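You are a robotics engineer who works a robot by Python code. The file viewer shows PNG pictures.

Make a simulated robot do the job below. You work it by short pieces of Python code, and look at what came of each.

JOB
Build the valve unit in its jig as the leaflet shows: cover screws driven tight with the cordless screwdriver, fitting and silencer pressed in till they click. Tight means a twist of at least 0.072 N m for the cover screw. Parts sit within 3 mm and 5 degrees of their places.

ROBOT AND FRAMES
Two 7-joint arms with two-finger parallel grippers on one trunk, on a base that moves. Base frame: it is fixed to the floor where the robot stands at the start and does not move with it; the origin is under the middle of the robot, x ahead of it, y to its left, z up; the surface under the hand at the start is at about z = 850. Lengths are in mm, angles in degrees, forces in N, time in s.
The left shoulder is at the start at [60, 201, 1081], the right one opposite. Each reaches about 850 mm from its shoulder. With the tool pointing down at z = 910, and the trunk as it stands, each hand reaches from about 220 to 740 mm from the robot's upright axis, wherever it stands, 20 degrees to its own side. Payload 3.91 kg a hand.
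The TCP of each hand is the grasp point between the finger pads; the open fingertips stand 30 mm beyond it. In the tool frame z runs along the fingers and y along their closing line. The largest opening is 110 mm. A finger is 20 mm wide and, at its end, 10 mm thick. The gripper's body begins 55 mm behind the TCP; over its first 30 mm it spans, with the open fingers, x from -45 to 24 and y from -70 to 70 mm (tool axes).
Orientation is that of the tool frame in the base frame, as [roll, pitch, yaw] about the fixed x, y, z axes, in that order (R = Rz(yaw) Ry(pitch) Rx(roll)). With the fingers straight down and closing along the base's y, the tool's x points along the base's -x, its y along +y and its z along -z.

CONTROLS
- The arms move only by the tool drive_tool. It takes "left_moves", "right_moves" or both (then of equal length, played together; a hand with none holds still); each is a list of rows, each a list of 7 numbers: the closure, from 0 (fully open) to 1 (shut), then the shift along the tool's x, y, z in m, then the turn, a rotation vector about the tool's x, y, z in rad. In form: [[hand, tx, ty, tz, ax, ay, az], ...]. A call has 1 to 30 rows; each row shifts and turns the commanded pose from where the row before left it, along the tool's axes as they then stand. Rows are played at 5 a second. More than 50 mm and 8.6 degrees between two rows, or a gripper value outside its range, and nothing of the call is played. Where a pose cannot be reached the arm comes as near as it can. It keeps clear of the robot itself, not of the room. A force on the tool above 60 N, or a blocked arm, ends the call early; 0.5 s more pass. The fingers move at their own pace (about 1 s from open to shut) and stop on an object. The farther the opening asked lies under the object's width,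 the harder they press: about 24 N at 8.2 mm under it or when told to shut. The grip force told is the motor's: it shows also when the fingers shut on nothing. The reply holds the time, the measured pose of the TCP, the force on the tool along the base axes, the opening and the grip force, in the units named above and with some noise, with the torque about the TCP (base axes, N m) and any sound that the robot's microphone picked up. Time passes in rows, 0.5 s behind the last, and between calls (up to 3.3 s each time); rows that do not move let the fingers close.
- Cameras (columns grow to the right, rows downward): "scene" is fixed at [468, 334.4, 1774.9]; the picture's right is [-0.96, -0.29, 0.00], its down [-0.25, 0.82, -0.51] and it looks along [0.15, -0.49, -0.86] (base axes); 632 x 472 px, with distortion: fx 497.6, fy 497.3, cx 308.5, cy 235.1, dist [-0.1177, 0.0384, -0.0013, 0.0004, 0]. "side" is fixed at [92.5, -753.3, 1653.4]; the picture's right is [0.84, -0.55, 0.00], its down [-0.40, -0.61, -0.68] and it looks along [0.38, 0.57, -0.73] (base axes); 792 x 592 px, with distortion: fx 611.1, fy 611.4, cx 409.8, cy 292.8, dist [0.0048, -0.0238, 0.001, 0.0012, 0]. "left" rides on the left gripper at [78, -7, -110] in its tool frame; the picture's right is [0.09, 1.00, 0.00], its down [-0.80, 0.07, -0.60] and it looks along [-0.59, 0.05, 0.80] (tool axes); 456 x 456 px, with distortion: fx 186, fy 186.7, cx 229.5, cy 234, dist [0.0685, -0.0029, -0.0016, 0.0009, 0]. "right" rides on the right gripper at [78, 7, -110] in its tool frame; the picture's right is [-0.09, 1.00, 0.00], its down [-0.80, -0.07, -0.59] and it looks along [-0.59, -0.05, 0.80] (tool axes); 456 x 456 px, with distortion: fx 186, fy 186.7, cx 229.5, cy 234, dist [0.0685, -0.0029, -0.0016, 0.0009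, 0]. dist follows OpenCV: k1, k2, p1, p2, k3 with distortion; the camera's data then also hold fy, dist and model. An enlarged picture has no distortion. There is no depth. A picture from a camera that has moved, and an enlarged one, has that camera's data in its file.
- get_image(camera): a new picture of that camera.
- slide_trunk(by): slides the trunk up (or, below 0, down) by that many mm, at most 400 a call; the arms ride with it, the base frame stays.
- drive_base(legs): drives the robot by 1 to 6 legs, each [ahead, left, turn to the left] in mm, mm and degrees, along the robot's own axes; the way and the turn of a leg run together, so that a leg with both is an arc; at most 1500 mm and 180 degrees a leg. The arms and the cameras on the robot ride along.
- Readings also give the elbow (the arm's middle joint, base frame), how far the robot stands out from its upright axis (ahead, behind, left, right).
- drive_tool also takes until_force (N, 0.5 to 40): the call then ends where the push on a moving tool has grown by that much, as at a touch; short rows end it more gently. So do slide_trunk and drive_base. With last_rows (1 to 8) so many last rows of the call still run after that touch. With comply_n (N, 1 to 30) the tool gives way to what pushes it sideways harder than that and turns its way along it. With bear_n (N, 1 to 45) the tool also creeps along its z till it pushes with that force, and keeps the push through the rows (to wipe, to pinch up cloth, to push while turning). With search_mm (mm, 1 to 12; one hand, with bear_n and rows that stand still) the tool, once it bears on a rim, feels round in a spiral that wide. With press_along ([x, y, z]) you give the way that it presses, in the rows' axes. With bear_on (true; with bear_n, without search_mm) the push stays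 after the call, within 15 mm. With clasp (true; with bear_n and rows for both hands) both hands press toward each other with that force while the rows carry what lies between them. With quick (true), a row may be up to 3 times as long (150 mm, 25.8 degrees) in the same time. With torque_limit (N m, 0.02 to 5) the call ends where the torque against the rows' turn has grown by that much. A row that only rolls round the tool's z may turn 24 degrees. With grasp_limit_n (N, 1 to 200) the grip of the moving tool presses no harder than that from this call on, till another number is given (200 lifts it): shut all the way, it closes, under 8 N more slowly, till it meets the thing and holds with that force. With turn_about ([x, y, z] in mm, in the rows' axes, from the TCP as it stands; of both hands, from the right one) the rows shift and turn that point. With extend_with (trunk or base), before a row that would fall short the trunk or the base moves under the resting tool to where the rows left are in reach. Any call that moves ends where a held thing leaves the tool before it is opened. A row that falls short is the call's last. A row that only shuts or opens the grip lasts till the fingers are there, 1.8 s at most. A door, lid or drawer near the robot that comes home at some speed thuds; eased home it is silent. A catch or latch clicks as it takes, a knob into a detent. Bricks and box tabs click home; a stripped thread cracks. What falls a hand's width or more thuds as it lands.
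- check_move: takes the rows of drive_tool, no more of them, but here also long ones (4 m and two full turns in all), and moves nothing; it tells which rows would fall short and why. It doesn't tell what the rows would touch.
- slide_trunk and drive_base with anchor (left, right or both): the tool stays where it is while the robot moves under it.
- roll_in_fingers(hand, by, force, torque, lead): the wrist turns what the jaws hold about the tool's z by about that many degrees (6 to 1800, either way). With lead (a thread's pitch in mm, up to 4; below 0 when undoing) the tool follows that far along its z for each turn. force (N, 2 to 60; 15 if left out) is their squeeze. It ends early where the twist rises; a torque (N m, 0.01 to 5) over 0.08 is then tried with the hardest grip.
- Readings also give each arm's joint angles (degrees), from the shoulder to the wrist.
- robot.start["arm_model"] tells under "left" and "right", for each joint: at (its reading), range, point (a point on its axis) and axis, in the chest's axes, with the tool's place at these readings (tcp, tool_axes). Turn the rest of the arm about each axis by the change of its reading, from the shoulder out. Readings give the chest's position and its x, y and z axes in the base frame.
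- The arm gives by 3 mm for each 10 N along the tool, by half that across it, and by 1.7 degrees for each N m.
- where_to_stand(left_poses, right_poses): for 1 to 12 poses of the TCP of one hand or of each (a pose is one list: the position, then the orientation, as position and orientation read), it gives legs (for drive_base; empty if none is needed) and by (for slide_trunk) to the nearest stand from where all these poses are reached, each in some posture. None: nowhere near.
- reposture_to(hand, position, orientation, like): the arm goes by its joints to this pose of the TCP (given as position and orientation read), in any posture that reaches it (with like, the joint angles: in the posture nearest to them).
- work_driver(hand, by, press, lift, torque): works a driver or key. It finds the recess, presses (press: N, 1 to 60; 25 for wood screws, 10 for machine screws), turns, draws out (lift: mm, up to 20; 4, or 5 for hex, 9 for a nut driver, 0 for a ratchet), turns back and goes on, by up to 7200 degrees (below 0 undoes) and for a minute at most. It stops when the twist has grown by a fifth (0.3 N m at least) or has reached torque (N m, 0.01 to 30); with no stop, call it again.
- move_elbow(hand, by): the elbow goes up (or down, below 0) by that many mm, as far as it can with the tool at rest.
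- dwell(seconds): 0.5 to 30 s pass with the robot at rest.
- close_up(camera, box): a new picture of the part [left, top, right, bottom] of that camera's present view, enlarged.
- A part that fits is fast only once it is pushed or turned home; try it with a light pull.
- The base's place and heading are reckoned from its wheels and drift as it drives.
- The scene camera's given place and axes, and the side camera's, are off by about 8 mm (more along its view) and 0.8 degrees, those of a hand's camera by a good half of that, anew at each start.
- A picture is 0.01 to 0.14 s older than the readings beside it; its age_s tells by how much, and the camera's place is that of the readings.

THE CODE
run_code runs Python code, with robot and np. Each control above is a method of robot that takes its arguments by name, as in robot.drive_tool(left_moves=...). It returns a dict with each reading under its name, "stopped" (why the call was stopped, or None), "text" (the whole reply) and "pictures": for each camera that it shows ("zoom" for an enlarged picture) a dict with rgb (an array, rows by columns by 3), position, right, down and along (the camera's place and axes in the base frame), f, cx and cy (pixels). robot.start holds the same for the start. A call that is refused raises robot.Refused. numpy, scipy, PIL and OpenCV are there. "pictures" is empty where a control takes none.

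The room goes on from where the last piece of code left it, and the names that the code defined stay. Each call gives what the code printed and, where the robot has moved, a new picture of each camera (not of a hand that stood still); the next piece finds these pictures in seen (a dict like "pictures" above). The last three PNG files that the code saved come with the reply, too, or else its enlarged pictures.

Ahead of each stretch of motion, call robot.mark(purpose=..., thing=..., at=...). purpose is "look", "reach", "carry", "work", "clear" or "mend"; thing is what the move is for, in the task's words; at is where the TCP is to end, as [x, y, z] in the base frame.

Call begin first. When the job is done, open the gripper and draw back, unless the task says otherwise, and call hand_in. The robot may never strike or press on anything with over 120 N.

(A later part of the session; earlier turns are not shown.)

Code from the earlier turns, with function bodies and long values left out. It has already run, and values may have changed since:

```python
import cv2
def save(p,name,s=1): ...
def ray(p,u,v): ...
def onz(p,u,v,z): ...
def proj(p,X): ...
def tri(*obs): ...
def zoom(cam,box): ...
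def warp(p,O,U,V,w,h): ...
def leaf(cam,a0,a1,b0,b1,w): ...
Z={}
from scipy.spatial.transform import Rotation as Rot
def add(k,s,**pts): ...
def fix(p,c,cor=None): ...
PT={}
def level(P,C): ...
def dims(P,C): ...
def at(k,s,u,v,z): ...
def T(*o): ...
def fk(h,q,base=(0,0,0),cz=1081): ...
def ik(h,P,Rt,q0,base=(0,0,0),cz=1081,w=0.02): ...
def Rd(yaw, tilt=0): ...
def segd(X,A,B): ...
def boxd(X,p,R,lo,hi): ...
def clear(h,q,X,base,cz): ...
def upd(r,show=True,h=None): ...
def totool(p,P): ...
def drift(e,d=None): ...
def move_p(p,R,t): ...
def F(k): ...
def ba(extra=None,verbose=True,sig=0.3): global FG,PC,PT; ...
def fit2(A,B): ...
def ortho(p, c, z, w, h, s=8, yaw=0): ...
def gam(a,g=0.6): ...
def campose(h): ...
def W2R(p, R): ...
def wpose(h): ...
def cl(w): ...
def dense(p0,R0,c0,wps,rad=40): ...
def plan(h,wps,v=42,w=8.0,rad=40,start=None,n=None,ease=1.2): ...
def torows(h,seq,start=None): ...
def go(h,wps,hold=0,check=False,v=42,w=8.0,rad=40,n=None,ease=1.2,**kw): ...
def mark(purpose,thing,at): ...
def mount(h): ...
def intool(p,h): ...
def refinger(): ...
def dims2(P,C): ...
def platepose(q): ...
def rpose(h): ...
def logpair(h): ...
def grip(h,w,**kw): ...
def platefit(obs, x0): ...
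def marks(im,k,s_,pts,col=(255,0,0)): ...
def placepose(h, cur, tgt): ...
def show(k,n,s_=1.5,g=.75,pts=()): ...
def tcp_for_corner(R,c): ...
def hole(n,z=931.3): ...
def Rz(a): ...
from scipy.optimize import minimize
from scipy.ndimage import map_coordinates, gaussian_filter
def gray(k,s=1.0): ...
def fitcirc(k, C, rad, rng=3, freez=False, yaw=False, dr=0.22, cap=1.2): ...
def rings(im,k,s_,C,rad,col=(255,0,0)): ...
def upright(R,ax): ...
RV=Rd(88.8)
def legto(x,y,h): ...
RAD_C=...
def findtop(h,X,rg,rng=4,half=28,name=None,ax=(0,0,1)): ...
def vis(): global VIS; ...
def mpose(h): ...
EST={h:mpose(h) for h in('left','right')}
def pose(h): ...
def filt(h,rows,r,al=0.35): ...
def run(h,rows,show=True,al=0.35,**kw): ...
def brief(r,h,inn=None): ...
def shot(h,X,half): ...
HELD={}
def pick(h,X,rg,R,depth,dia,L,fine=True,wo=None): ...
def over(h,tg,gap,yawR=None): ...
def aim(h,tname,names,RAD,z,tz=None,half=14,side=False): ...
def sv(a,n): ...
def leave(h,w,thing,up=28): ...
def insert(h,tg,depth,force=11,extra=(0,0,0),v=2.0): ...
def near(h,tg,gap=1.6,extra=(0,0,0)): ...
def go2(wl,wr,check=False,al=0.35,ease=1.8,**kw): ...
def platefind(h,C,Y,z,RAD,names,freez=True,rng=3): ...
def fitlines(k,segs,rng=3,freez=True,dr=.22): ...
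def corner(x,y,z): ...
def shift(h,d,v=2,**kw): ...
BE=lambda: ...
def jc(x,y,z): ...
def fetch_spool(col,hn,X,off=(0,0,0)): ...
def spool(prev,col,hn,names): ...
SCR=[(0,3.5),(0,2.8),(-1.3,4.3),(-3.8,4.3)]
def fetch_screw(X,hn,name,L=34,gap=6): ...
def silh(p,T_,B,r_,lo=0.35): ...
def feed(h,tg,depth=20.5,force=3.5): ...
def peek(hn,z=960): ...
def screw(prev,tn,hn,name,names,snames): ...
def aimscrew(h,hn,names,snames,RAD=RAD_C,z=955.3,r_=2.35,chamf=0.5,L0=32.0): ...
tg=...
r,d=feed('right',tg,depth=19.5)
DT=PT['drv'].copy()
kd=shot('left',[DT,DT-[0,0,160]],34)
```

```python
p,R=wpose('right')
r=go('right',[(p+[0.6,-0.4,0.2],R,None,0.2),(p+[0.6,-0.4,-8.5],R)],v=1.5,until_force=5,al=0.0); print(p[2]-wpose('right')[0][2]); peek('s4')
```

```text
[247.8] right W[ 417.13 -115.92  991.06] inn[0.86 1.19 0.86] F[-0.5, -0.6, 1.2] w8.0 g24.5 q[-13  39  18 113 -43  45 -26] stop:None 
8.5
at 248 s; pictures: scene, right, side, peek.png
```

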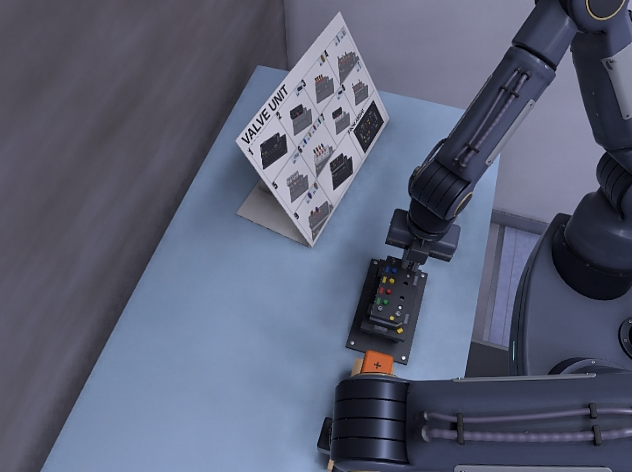

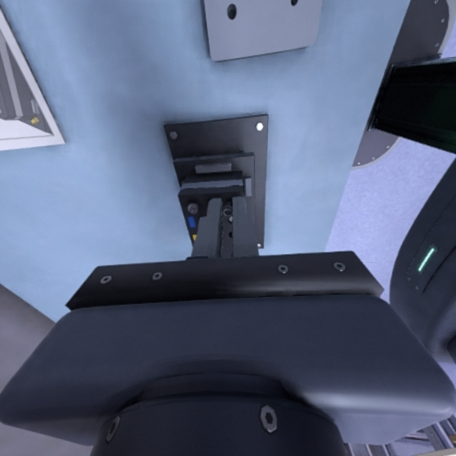

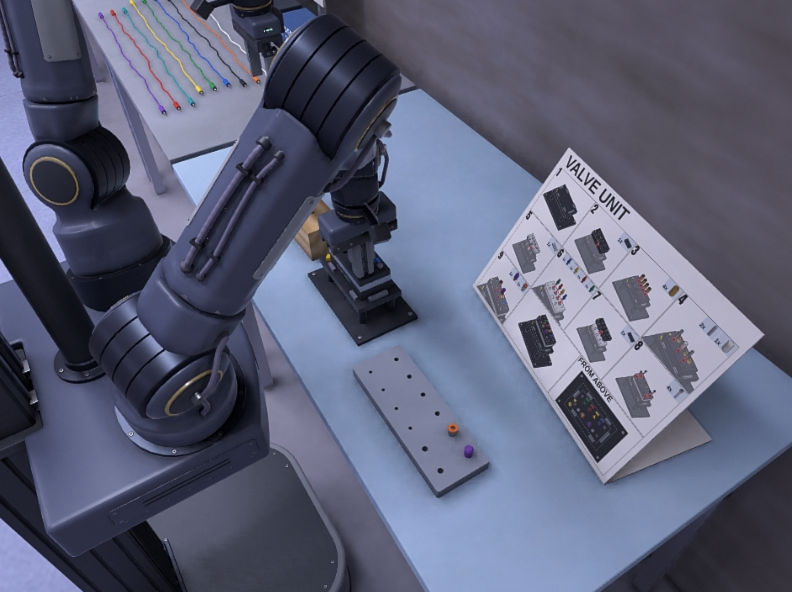

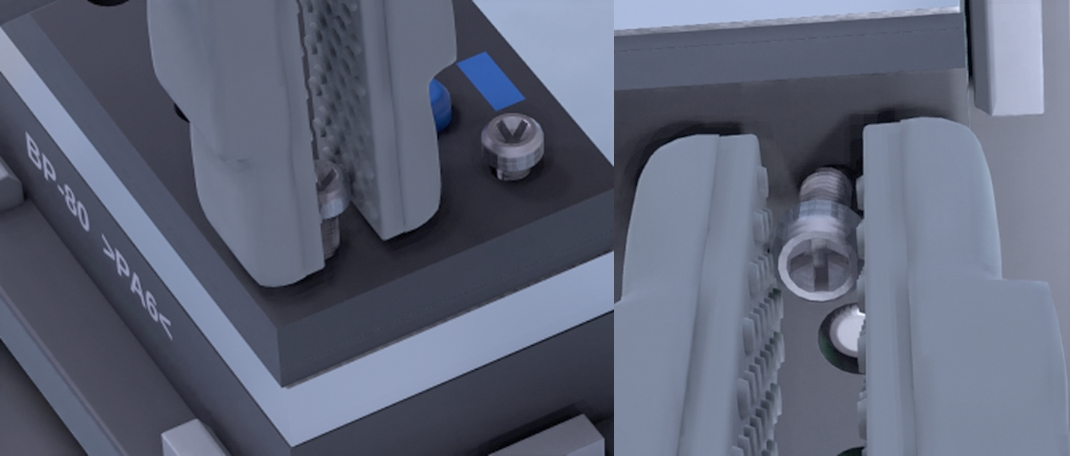

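```python
leave('right',17,'fourth cover screw'); p0,R0=wpose('right'); mark('clear','fourth cover screw',[410,-410,1140])
r=go('right',[(p0+[0,0,40],R0,None,22),([410,-410,1140],RV,cl(30))],ease=1.8)
ks=shot('side',[DT,DT-[0,0,165]],24); kc=shot('scene',[DT,DT-[0,0,165]],22); kj=shot('side',[hole(n,960) for n in('s1','s2','s3','s4')],12); kjc=shot('scene',[hole(n,960) for n in('s1','s2','s3','s4')],12)
show(ks,'a.png',1.5,.8); show(kc,'b.png',1.3,.8); 
sv(np.hstack([gam(Z[kj]['rgb'],.7),cv2.resize(gam(Z[kjc]['rgb'],.7),(787,588))]),'c.png')
```

```text
[248.7] right W[ 416.99 -115.41  990.86] inn[-0.4   1.47 -0.54] F[-0.15, 0.05, -0.09] w17.0 g0.1 q[-13  40  18 113 -43  45 -26] stop:None 
[251.8] right W[ 410.22 -410.29 1139.92] inn[ 0.63 -0.84 -0.24] F[-0.1, -0.1, -0.1] w29.3 g0.0 q[ 23   6  13 104 -23  68 -91] stop:None
at 252 s; pictures: scene, right, side, a.png, b.png, c.png
```

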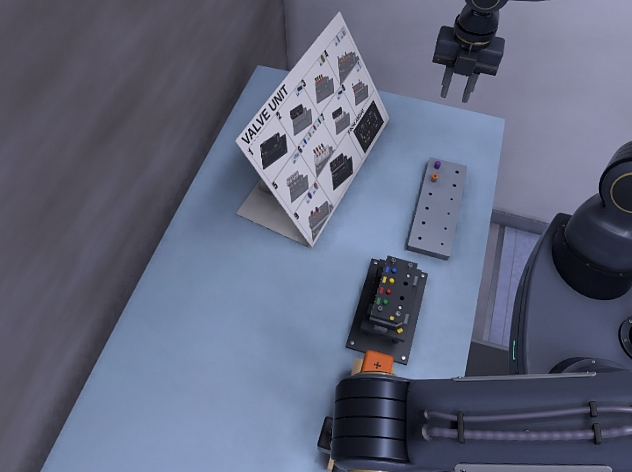

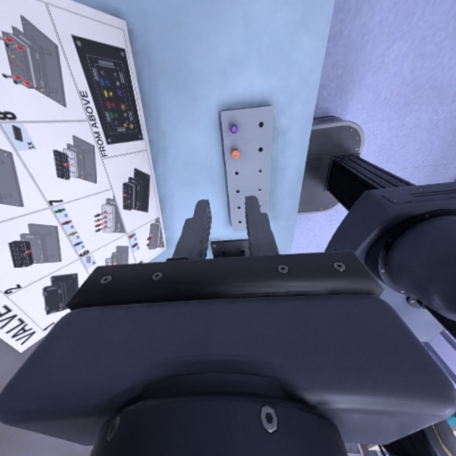

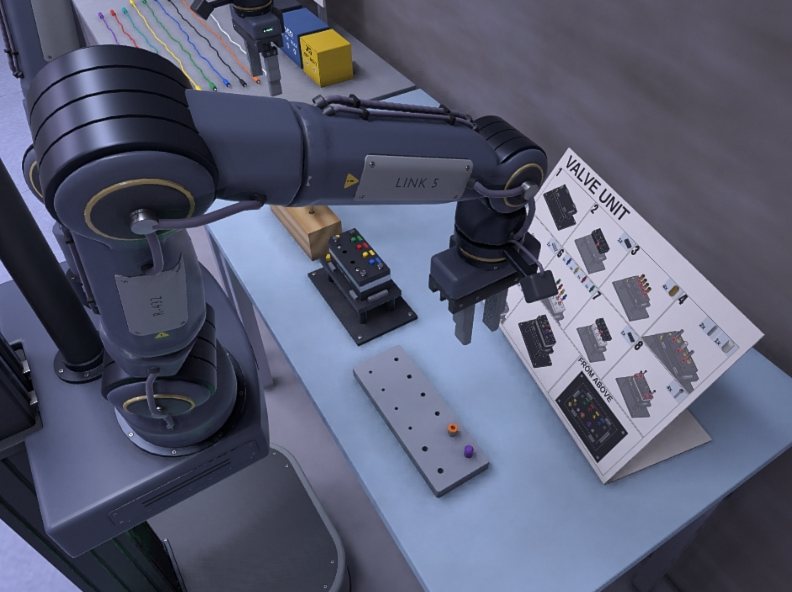

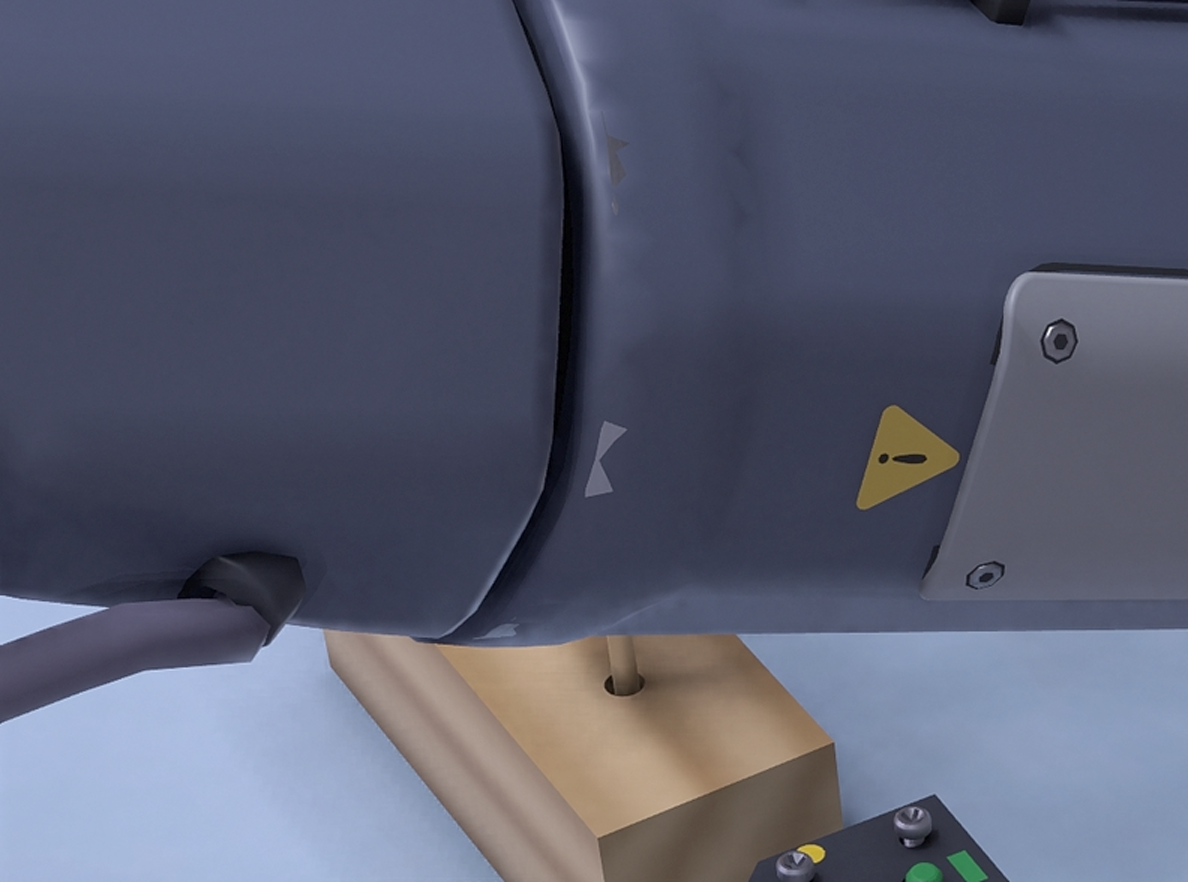

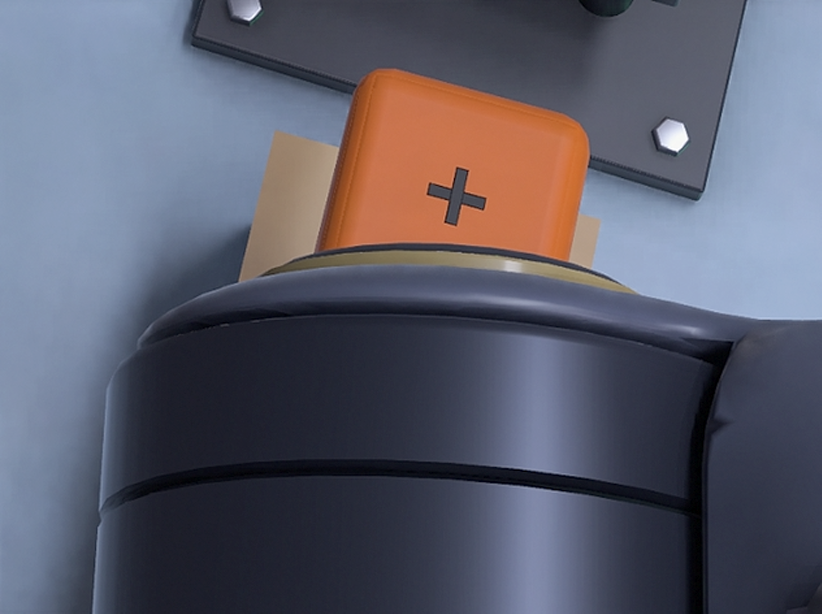

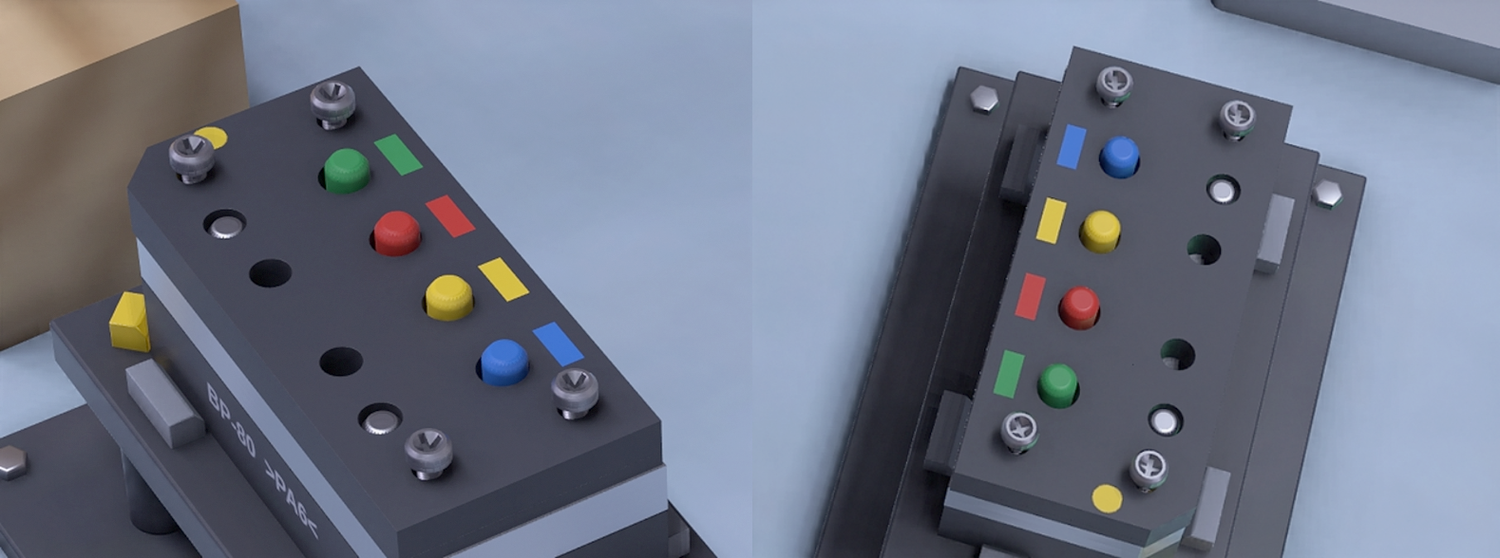

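```python
def crop(k,s_,u,v,hw,z):
    im=cv2.resize(Z[k]['rgb'],None,fx=s_*z,fy=s_*z,interpolation=cv2.INTER_CUBIC); u*=z;v*=z; return gam(im[v-hw*z:v+hw*z,u-hw*z:u+hw*z],.7)
kg=shot('left',[DT+[-25,0,-108]],14)
sv(np.hstack([crop('l_drv',2,305,478,45,4),crop('c_drv',1.5,340,215,45,4),crop('s_drv',1.5,750,180,45,4),cv2.resize(gam(Z[kg]['rgb'],.7),(360,360))]),'a.png')
zt=DT[2]
print('top edges scene',[at('c_drv',1.5,u,v,zt-2) for u,v in [(380,110),(524,150),(465,67),(435,203)]])
print('cross arms',[at(kc,1.3,u,v,zt) for u,v in [(428,189),(485,204),(463,168),(451,225)]])
print('far edge',[at(kc,1.3,u,v,zt-2) for u,v in [(400,71),(560,112)]],'side',[at(kc,1.3,u,v,zt-2) for u,v in [(589,150),(571,255)]])
print('hole',T((ks,1.5,624,684),('l_drv',2,292,465)),at(ks,1.5,624,684,920.3),at(ks,1.5,604,686,920.3),at(ks,1.5,644,683,920.3),'shaft',at(ks,1.5,609,645,930),at(ks,1.5,636,645,930))
for n,u in zip(('s1','s2','s3','s4'),[(192,150),(332,96),(575,384),(429,445)]):
    a=fitcirc(kj,[hole(n,963.5)+[0,0,dz] for dz,_ in SCR],[r_ for _,r_ in SCR],rng=3); b=fitcirc(kjc,[hole(n,963.5)+[0,0,dz] for dz,_ in SCR],[r_ for _,r_ in SCR],rng=3)
    X=tri((F(kj),*proj(F(kj),hole(n,963.5)+a[0][:3]-[0.2,0.8,0])),(F(kjc),*proj(F(kjc),hole(n,963.5)+b[0][:3])))[0]; PT['h_'+n]=X; print(n,X,X-hole(n,955.3),round(a[1],2),round(b[1],2))
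```

```text
top edges scene [array([ 458.4 ,  119.59, 1073.79]), array([ 417.4 ,  119.24, 1073.79]), array([ 438.2 ,  100.81, 1073.79]), array([ 437.87,  140.53, 1073.79])]
cross arms [array([ 442.89,  120.67, 1075.79]), array([ 432.96,  120.44, 1075.79]), array([ 437.92,  115.41, 1075.79]), array([ 437.75,  125.62, 1075.79])]
far edge [array([ 452.12,  101.13, 1073.79]), array([ 423.84,  100.4 , 1073.79])] side [array([ 417.66,  105.55, 1073.79]), array([ 416.93,  124.25, 1073.79])]
hole (array([437.13, 120.96, 920.11]), [0.64, 0.64]) [436.33 120.34 920.3 ] [431.46 122.49 920.3 ] [441.03 117.81 920.3 ] shaft [435.9  125.88 930.  ] [441.95 121.96 930.  ]
s1 [420.05 -14.09 963.19] [ 0.14 -0.33  7.89] 0.77 0.9
s2 [452.28 -15.02 963.24] [ 0.39 -0.26  7.94] 0.73 0.92
s3 [ 449.58 -115.03  963.24] [ 0.83 -0.32  7.94] 0.78 0.86
s4 [ 417.41 -114.14  963.28] [ 0.65 -0.43  7.98] 0.77 0.87
at 252 s; pictures: a.png
```

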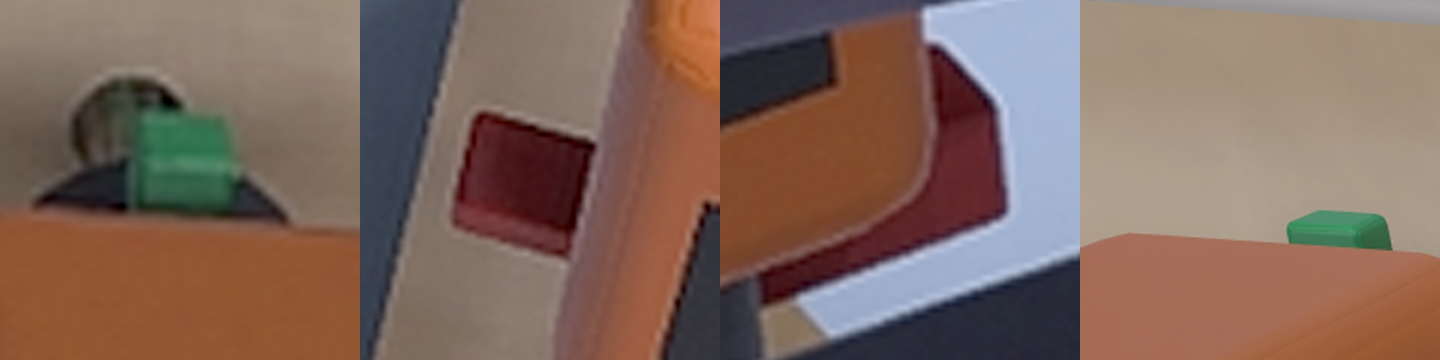

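```python
print('red end',T(('c_drv',1.5,324.5,198.3),('s_drv',1.5,775,163)))
print('green end',T(('l_drv',2,307,474.5),(kg,1,306.5,291.3)), 'top cross in the same left view',T(('l_drv',2,329,749),(kd,2,251,585)))
print('body bottom',T(('c_drv',1.5,350,270),('s_drv',1.5,755,185)) )
for z in (965,970,975): print(z,at('l_drv',2,307,474.5,z),at(kg,1,306.5,291.3,z))
print('pad',[ (lambda o,d:o+d*(140.4-o[1])/d[1])(*ray(F('c_drv'),(u+.5)/1.5-.5,(v+.5)/1.5-.5)) for u,v in [(381,221),(469,245),(366,274),(448,298),(400,292)]])
```

```text
red end (array([468.1, 117.4, 961.5]), [0.24, 0.24])
green end (array([419.15, 121.04, 960.33]), [0.5, 0.5]) top cross in the same left view (array([ 439.28,  120.68, 1074.97]), [0.58, 0.58])
body bottom (array([461.01, 131.14, 947.71]), [6.9, 6.9])
965 [417.14 120.1  965.  ] [417.85 123.38 965.  ]
970 [414.45 119.32 970.  ] [416.92 125.56 970.  ]
975 [411.75 118.54 975.  ] [415.99 127.73 975.  ]
pad [array([ 450.34,  140.4 , 1039.85]), array([ 424.74,  140.4 , 1041.77]), array([449.84, 140.4 , 976.13]), array([423.98, 140.4 , 976.62]), array([438.21, 140.4 , 966.66])]
at 252 s; pictures: none, as the robot has not moved
```

```python
DC_=np.array([437.9,120.4,1075.8]); RDv=Rd(1.3)
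mark('reach','cordless screwdriver',[DC_[0],DC_[1],1034])
r=go('left',[([438,135,1148],RDv,cl(66),22),([DC_[0],DC_[1],1118],RDv,cl(64))],ease=1.8)
k=shot('left',DC_,50); im=show(k,'a.png',1.5,.8,[DC_]); KD=k; print((proj(F(k),DC_)+.5)*1.5-.5)
```

```text
[254.0] left W[ 437.61  120.65 1122.53] inn[-0.29  0.25  4.53] F[-0.4, -0.8, 0.6] w64.0 g0.1 q[-48  19 -46 106  -7  62  10] stop:None 
[343.56 341.14]
at 254 s; pictures: scene, left, side, a.png
```

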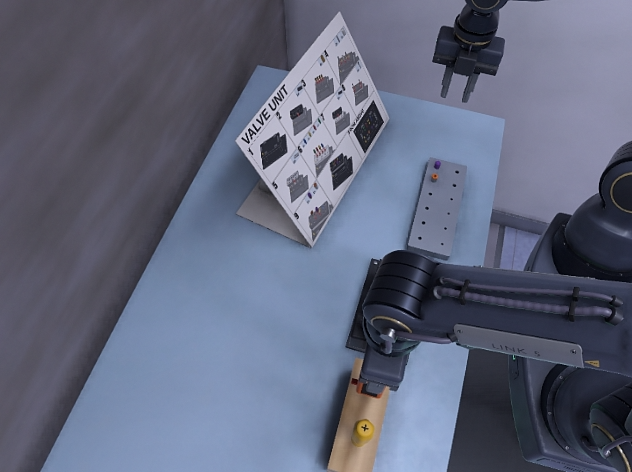

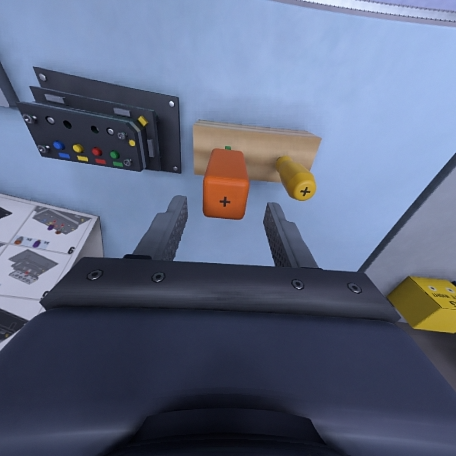

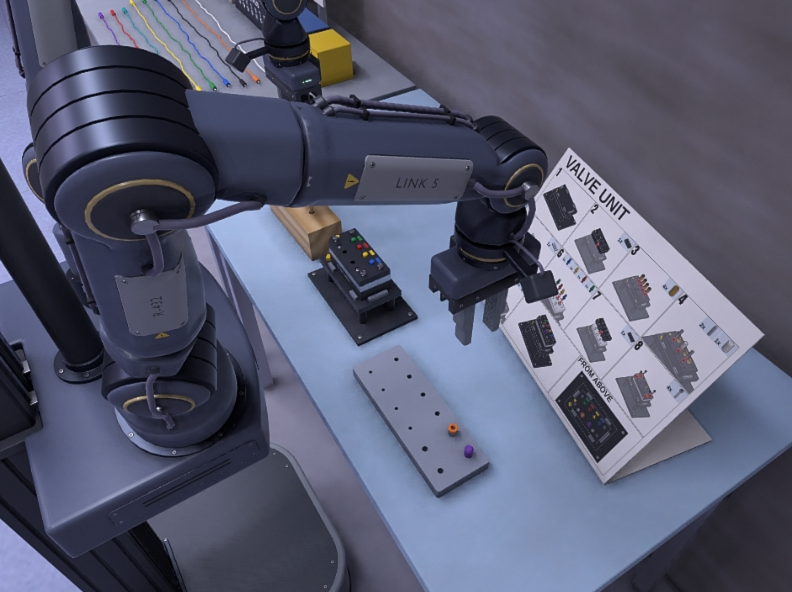

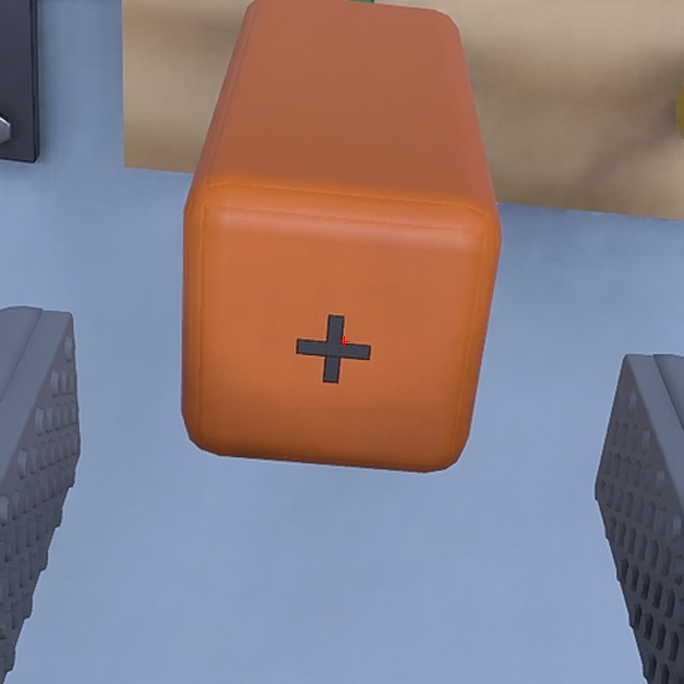

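```python
X=at(KD,1.5,333,349,1075.8); print(X)
r=go('left',[([X[0]-0.4,X[1],1075],RDv,cl(60),10),([X[0]-0.4,X[1],1037],RDv,cl(58))],v=26,ease=1.8)
if not r['stopped']:
    r=run('left',[[1.0,0,0,0,0,0,0]])
    p0,R0=wpose('left'); PGRAB=(p0.copy(),R0.copy())
    k=shot('left',[p0+[0,0,38],p0-[0,0,120]],40); show(k,'a.png',1.5,.8,[p0+[0,0,38.8],[436.8,120.7,920.2]]); KD2=k
```

```text
[ 439.21  119.1  1075.8 ]
[255.5] left W[ 438.8   119.04 1037.04] inn[-0.02 -0.19  0.12] F[0.5, -0.6, -0.9] w58.1 g0.1 q[-41  29 -43 113  -1  46   4] stop:None 
[256.7] left W[ 438.92  119.45 1036.76] inn[ 0.32  1.18 -0.8 ] F[0.3, -0.28, 0.05] w42.0 g23.9 q[-41  29 -43 113  -1  45   4] stop:None
at 257 s; pictures: scene, left, side, a.png
```

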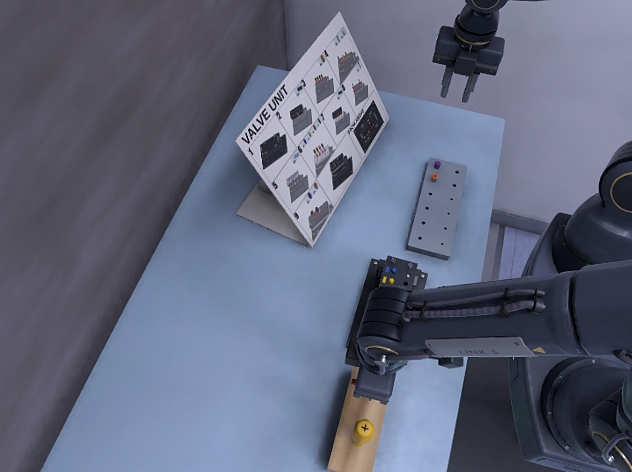

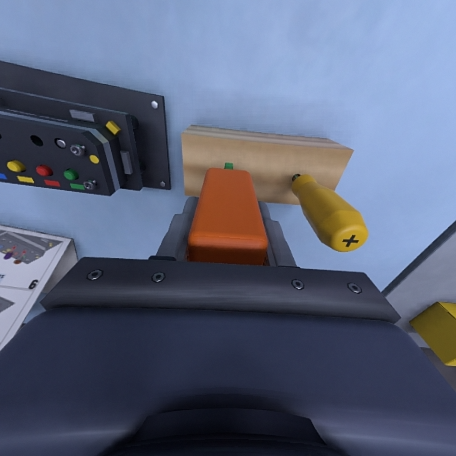

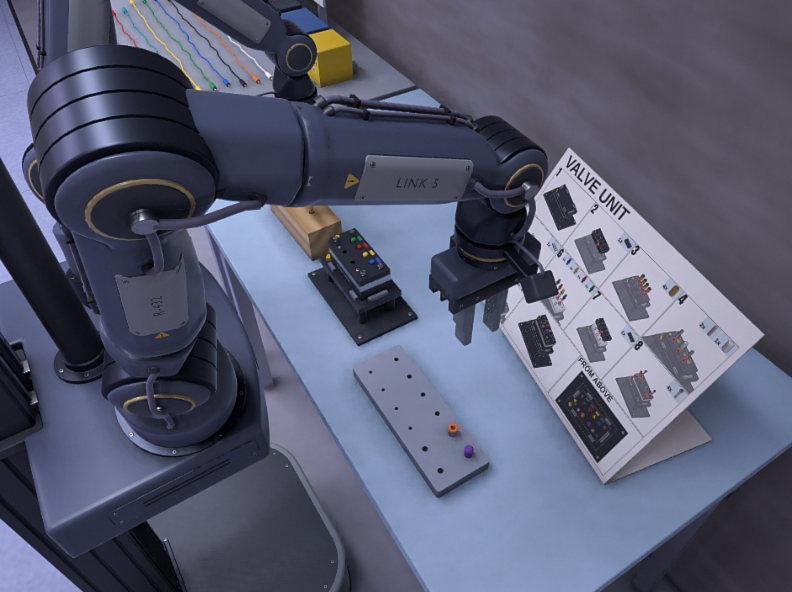

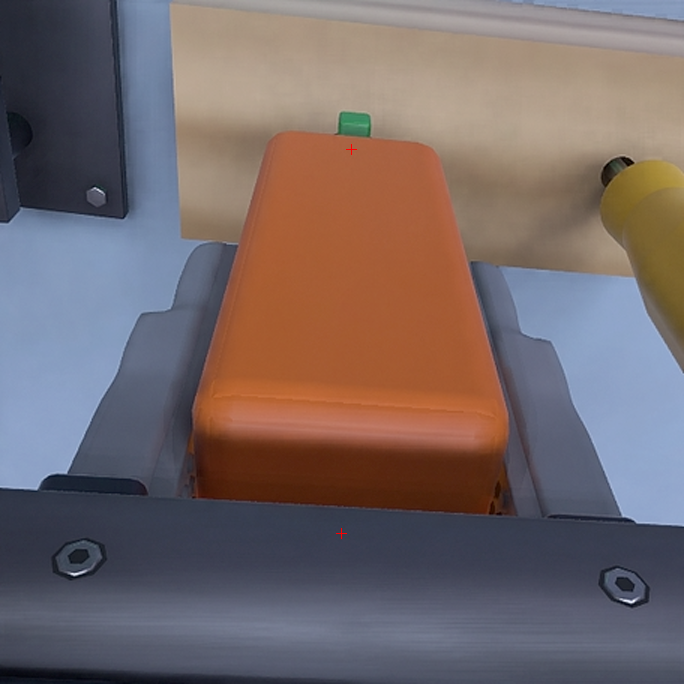

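```python
S1_=PT['h_s1']; mark('carry','cordless screwdriver',[S1_[0],S1_[1],1150])
r=go('left',[(p0+[0,0,140],R0,None,45),([S1_[0]+1,S1_[1],1175],R0,None,8),([S1_[0]+1,S1_[1],1163],R0)],v=32,ease=2.0,hold=1)
p,R=wpose('left'); ks=shot('side',[p-[0,0,130],S1_],14); kc=shot('scene',[p-[0,0,130],S1_],14); kl=shot('left',[p-[0,0,175]],22)
sv(np.hstack([gam(Z[ks]['rgb'],.8)[:,150:650],cv2.resize(gam(Z[kc]['rgb'],.8),(787,588))[:,150:650],cv2.resize(gam(Z[kl]['rgb'],.8),(588,588))[:,44:544]]),'a.png')
```

```text
[259.4] left W[ 420.15  -14.84 1163.35] inn[-2.56 -2.15  1.  ] F[0.1, -0.3, -1.5] w42.1 g23.4 q[-64  25 -41  99  -2  70  27] stop:None
at 259 s; pictures: scene, left, side, a.png
```

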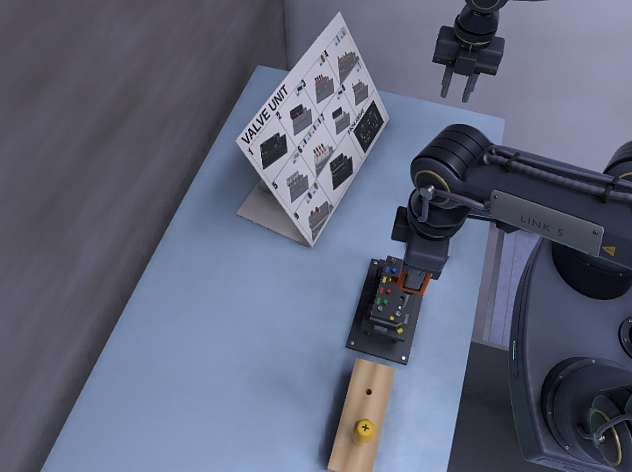

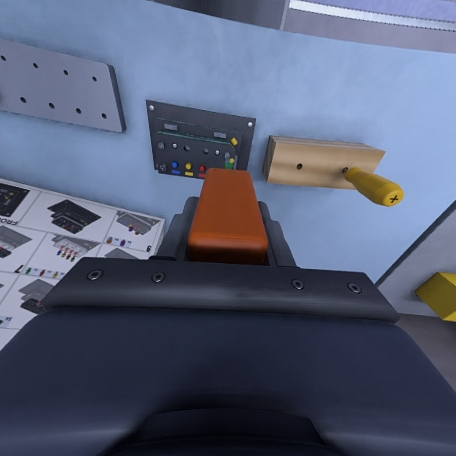

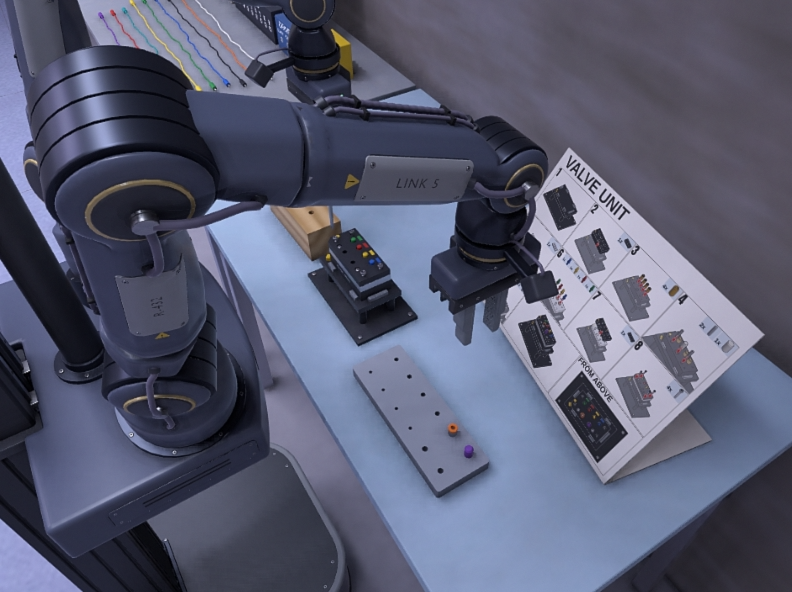

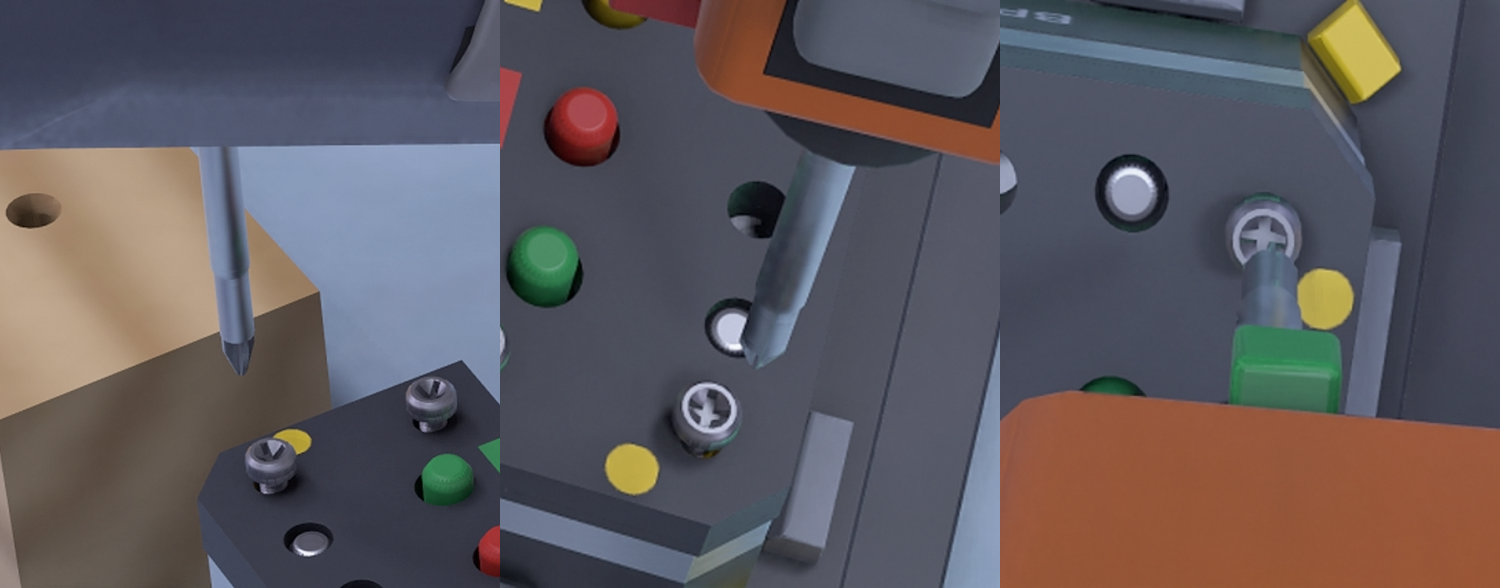

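```python
sc_=787/632
tip=T((ks,1,392,375),(kc,sc_,407,368)); hd=T((ks,1,420,453),(kc,sc_,359,408)); print(tip,hd,tip[0]-hd[0])
p,R=wpose('left'); TIP=R.T@(tip[0]-hd[0]+S1_-p); print('tip in tool',TIP, Rot.from_matrix(R).as_euler('xyz',degrees=True))
print('hole of stand',T((ks,1,184,211),('l_drv',2,292,465)),at(ks,1,184,211,920.2))
```

```text
(array([416.48, -13.18, 982.26]), [0.46, 0.46]) (array([420.07, -14.01, 963.27]), [0.13, 0.13]) [-3.59  0.82 18.99]
tip in tool [  3.64   1.43 181.18] [ 179.93   -0.01 -178.71]
hole of stand (array([436.75, 120.9 , 920.31]), [0.89, 0.89]) [435.82 120.48 920.2 ]
at 259 s; pictures: none, as the robot has not moved
```

```python
r=shift('left',[3.6,-0.8,-13.8],v=5)
def tipshots(X):
    global ks,kc
    ks=shot('side',X+[0,0,5],14); kc=shot('scene',X+[0,0,5],12); p,R=wpose('left'); t=p+R@TIP
    a=gam(Z[ks]['rgb'],.8); b=gam(Z[kc]['rgb'],.8)
    for im,k,o in((a,ks,np.array([.2,.8,0])),(b,kc,0)):
        u,v=proj(F(k),t+o); cv2.drawMarker(im,(int(round(u)),int(round(v))),(255,0,0),cv2.MARKER_CROSS,12,1)
        u,v=proj(F(k),X+[0,0,5]+o); cv2.circle(im,(int(round(u)),int(round(v))),4,(0,255,0),1)
    sv(np.hstack([a[94:494,196:596],b[36:436,116:516]]),'a.png')
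tipshots(S1_)
```

```text
[260.8] left W[ 423.75  -15.64 1149.55] inn[ 0.55 -0.06 -0.43] F[0.6, -0.1, -2.9] w42.1 g24.2 q[-62  27 -40 100  -2  67  26] stop:None
at 261 s; pictures: scene, left, side, a.png
```

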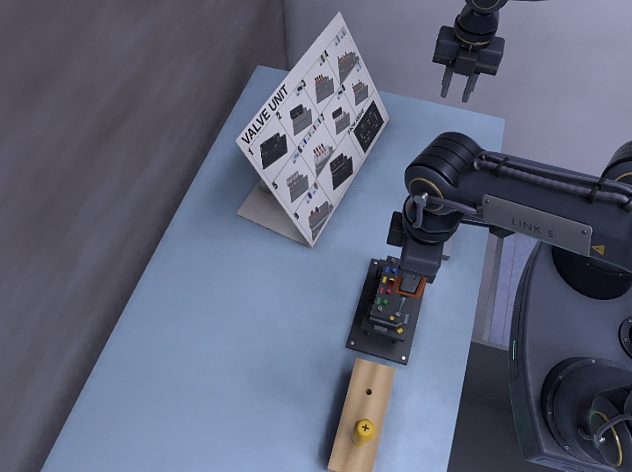

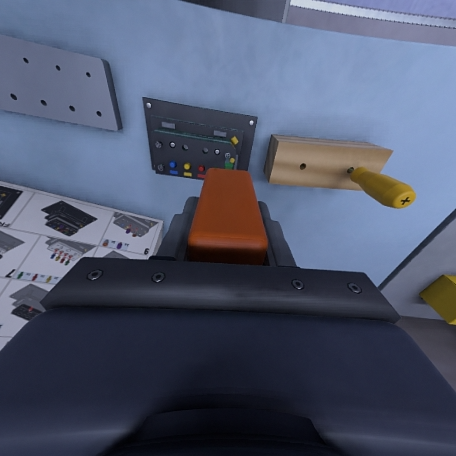

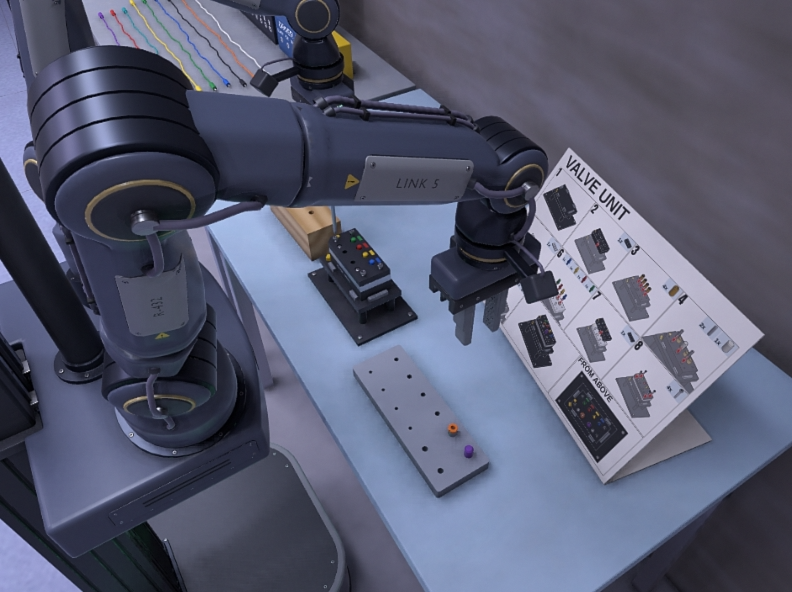

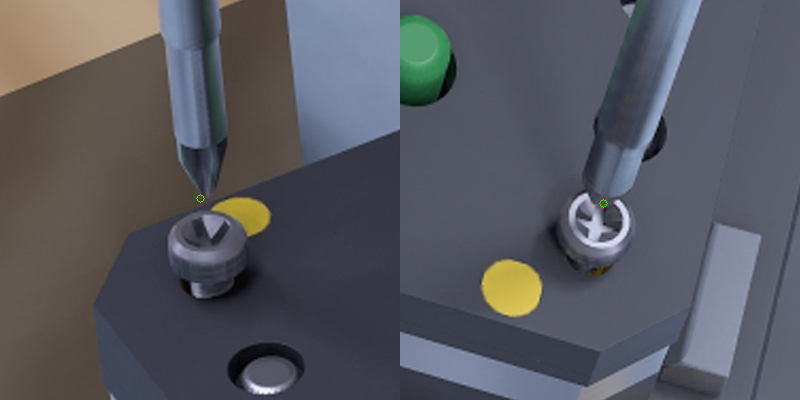

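```python
def drive(name,**kw):
    p,R=wpose('left'); mark('work',name,p-[0,0,12])
    a=dict(hand='left',by=3600,press=12,lift=4,torque=0.12); a.update(kw)
    r=upd(robot.work_driver(**a),False); EST['left']=mpose('left'); brief(r,'left'); print('stopped:',r['stopped'],r['left_torque'],r['left_orientation'])
    return r
r=drive('first cover screw'); tipshots(S1_-[0,0,4])
```

```text
[295.2] left W[ 419.69  -16.32 1135.32] innNone F[0.1, -0.1, -3.0] w42.1 g24.1 q[-62  26 -40 104  -3  63  28] stop:the bit climbs out: the screw is home, or wants a harder push ['turned: 0.0']
stopped: the bit climbs out: the screw is home, or wants a harder push [-0.01, -0.03, 0.0] [-179.9, 1.7, -178.4]
at 295 s; pictures: scene, right, left, side, a.png
```

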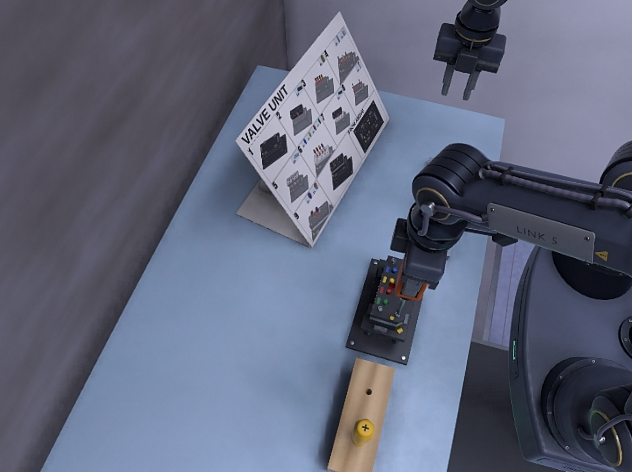

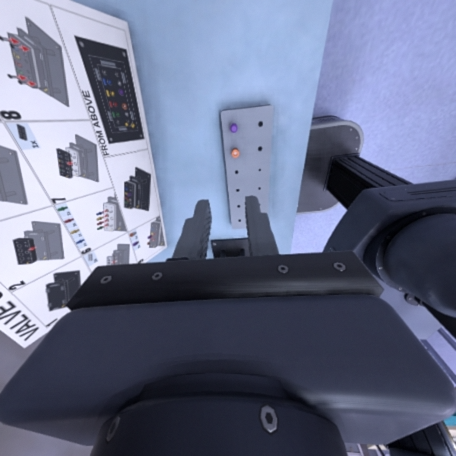

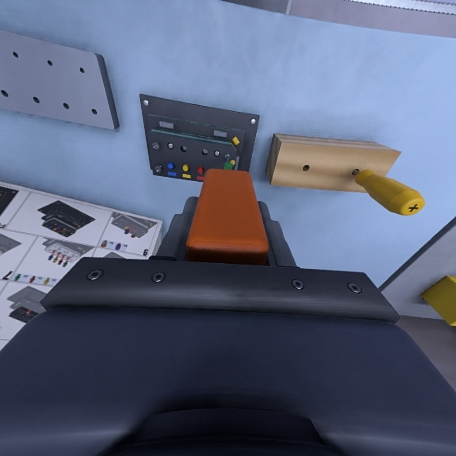

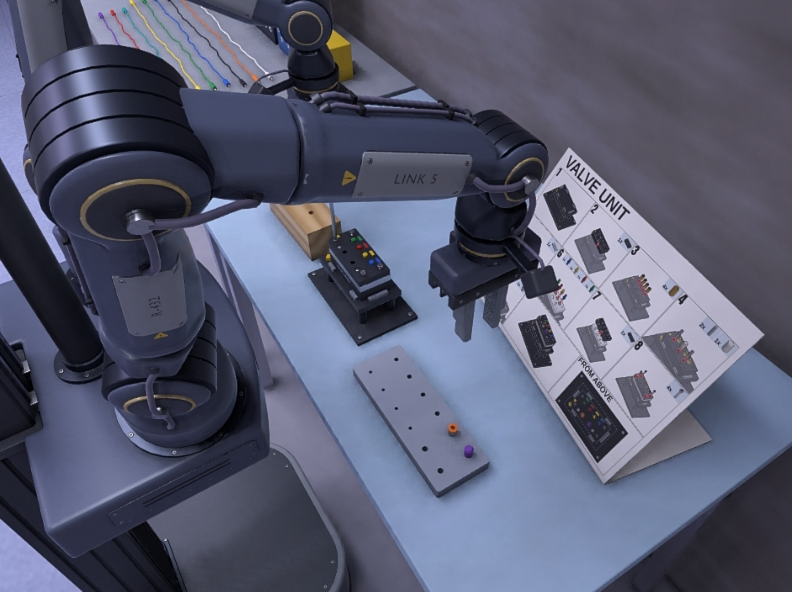

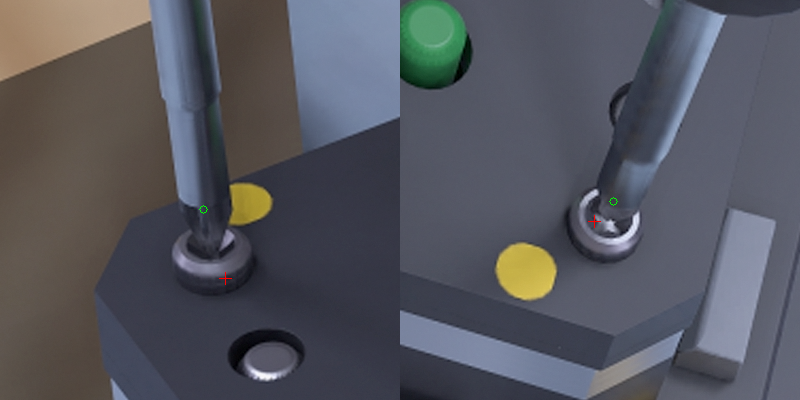

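```python
r=drive('first cover screw',press=18,torque=0.1,by=720); print(r['text']); tipshots(S1_-[0,0,4])
```

```text
[327.8] left W[ 415.    -14.81 1125.04] innNone F[-0.1, -0.4, -2.9] w42.6 g24.3 q[-63  26 -39 107  -4  58  30] stop:the force on the tool passed its limit at 100 N (the readings are from after the stop); the commanded pose is now the measured one ['stops so far: 1, the hardest at 100 N', 'turned: 0.0']
stopped: the force on the tool passed its limit at 100 N (the readings are from after the stop); the commanded pose is now the measured one [-0.02, -0.02, 0.02] [-179.7, 3.5, -177.5]
clock: 327.8
left_position: [416.3, -11.7, 1124.3]
left_orientation: [-179.7, 3.5, -177.5]
left_force: [-0.1, -0.4, -2.9]
left_torque: [-0.02, -0.02, 0.02]
left_grip_width: 42.6
left_finger_force: 24.3
left_joint angles: [-62.9, 25.5, -39.2, 107.0, -4.3, 58.3, 30.3]
left_elbow: [157.7, 115.5, 1477.9]
right_position: [412.5, -408.6, 1149.4]
right_orientation: [-179.8, 0.1, -91.0]
right_force: [-0.2, -0.6, -0.4]
right_torque: [0.02, 0.0, 0.0]
right_grip_width: 29.3
right_finger_force: 0.0
right_joint angles: [22.5, 5.0, 13.6, 102.7, -22.2, 70.5, -91.1]
right_elbow: [115.2, -395.1, 1461.0]
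trunk travel left (down, up): [-591.0, -1.0]
robot x, y, heading: [31.4, -70.1, -0.4]
stands out: [440.0, 287.0, 294.0, 441.0]
chest position: [32.4, -71.8, 1146.5]
chest axes: [[1.0, -0.0046, -0.0014], [0.0046, 1.0, 0.0007], [0.0014, -0.0007, 1.0]]
stops so far: 1, the hardest at 100 N
stopped: the force on the tool passed its limit at 100 N (the readings are from after the stop); the commanded pose is now the measured one
turned: 0.0
at 328 s; hardest force stop 100 N; pictures: scene, right, left, side, a.png
```

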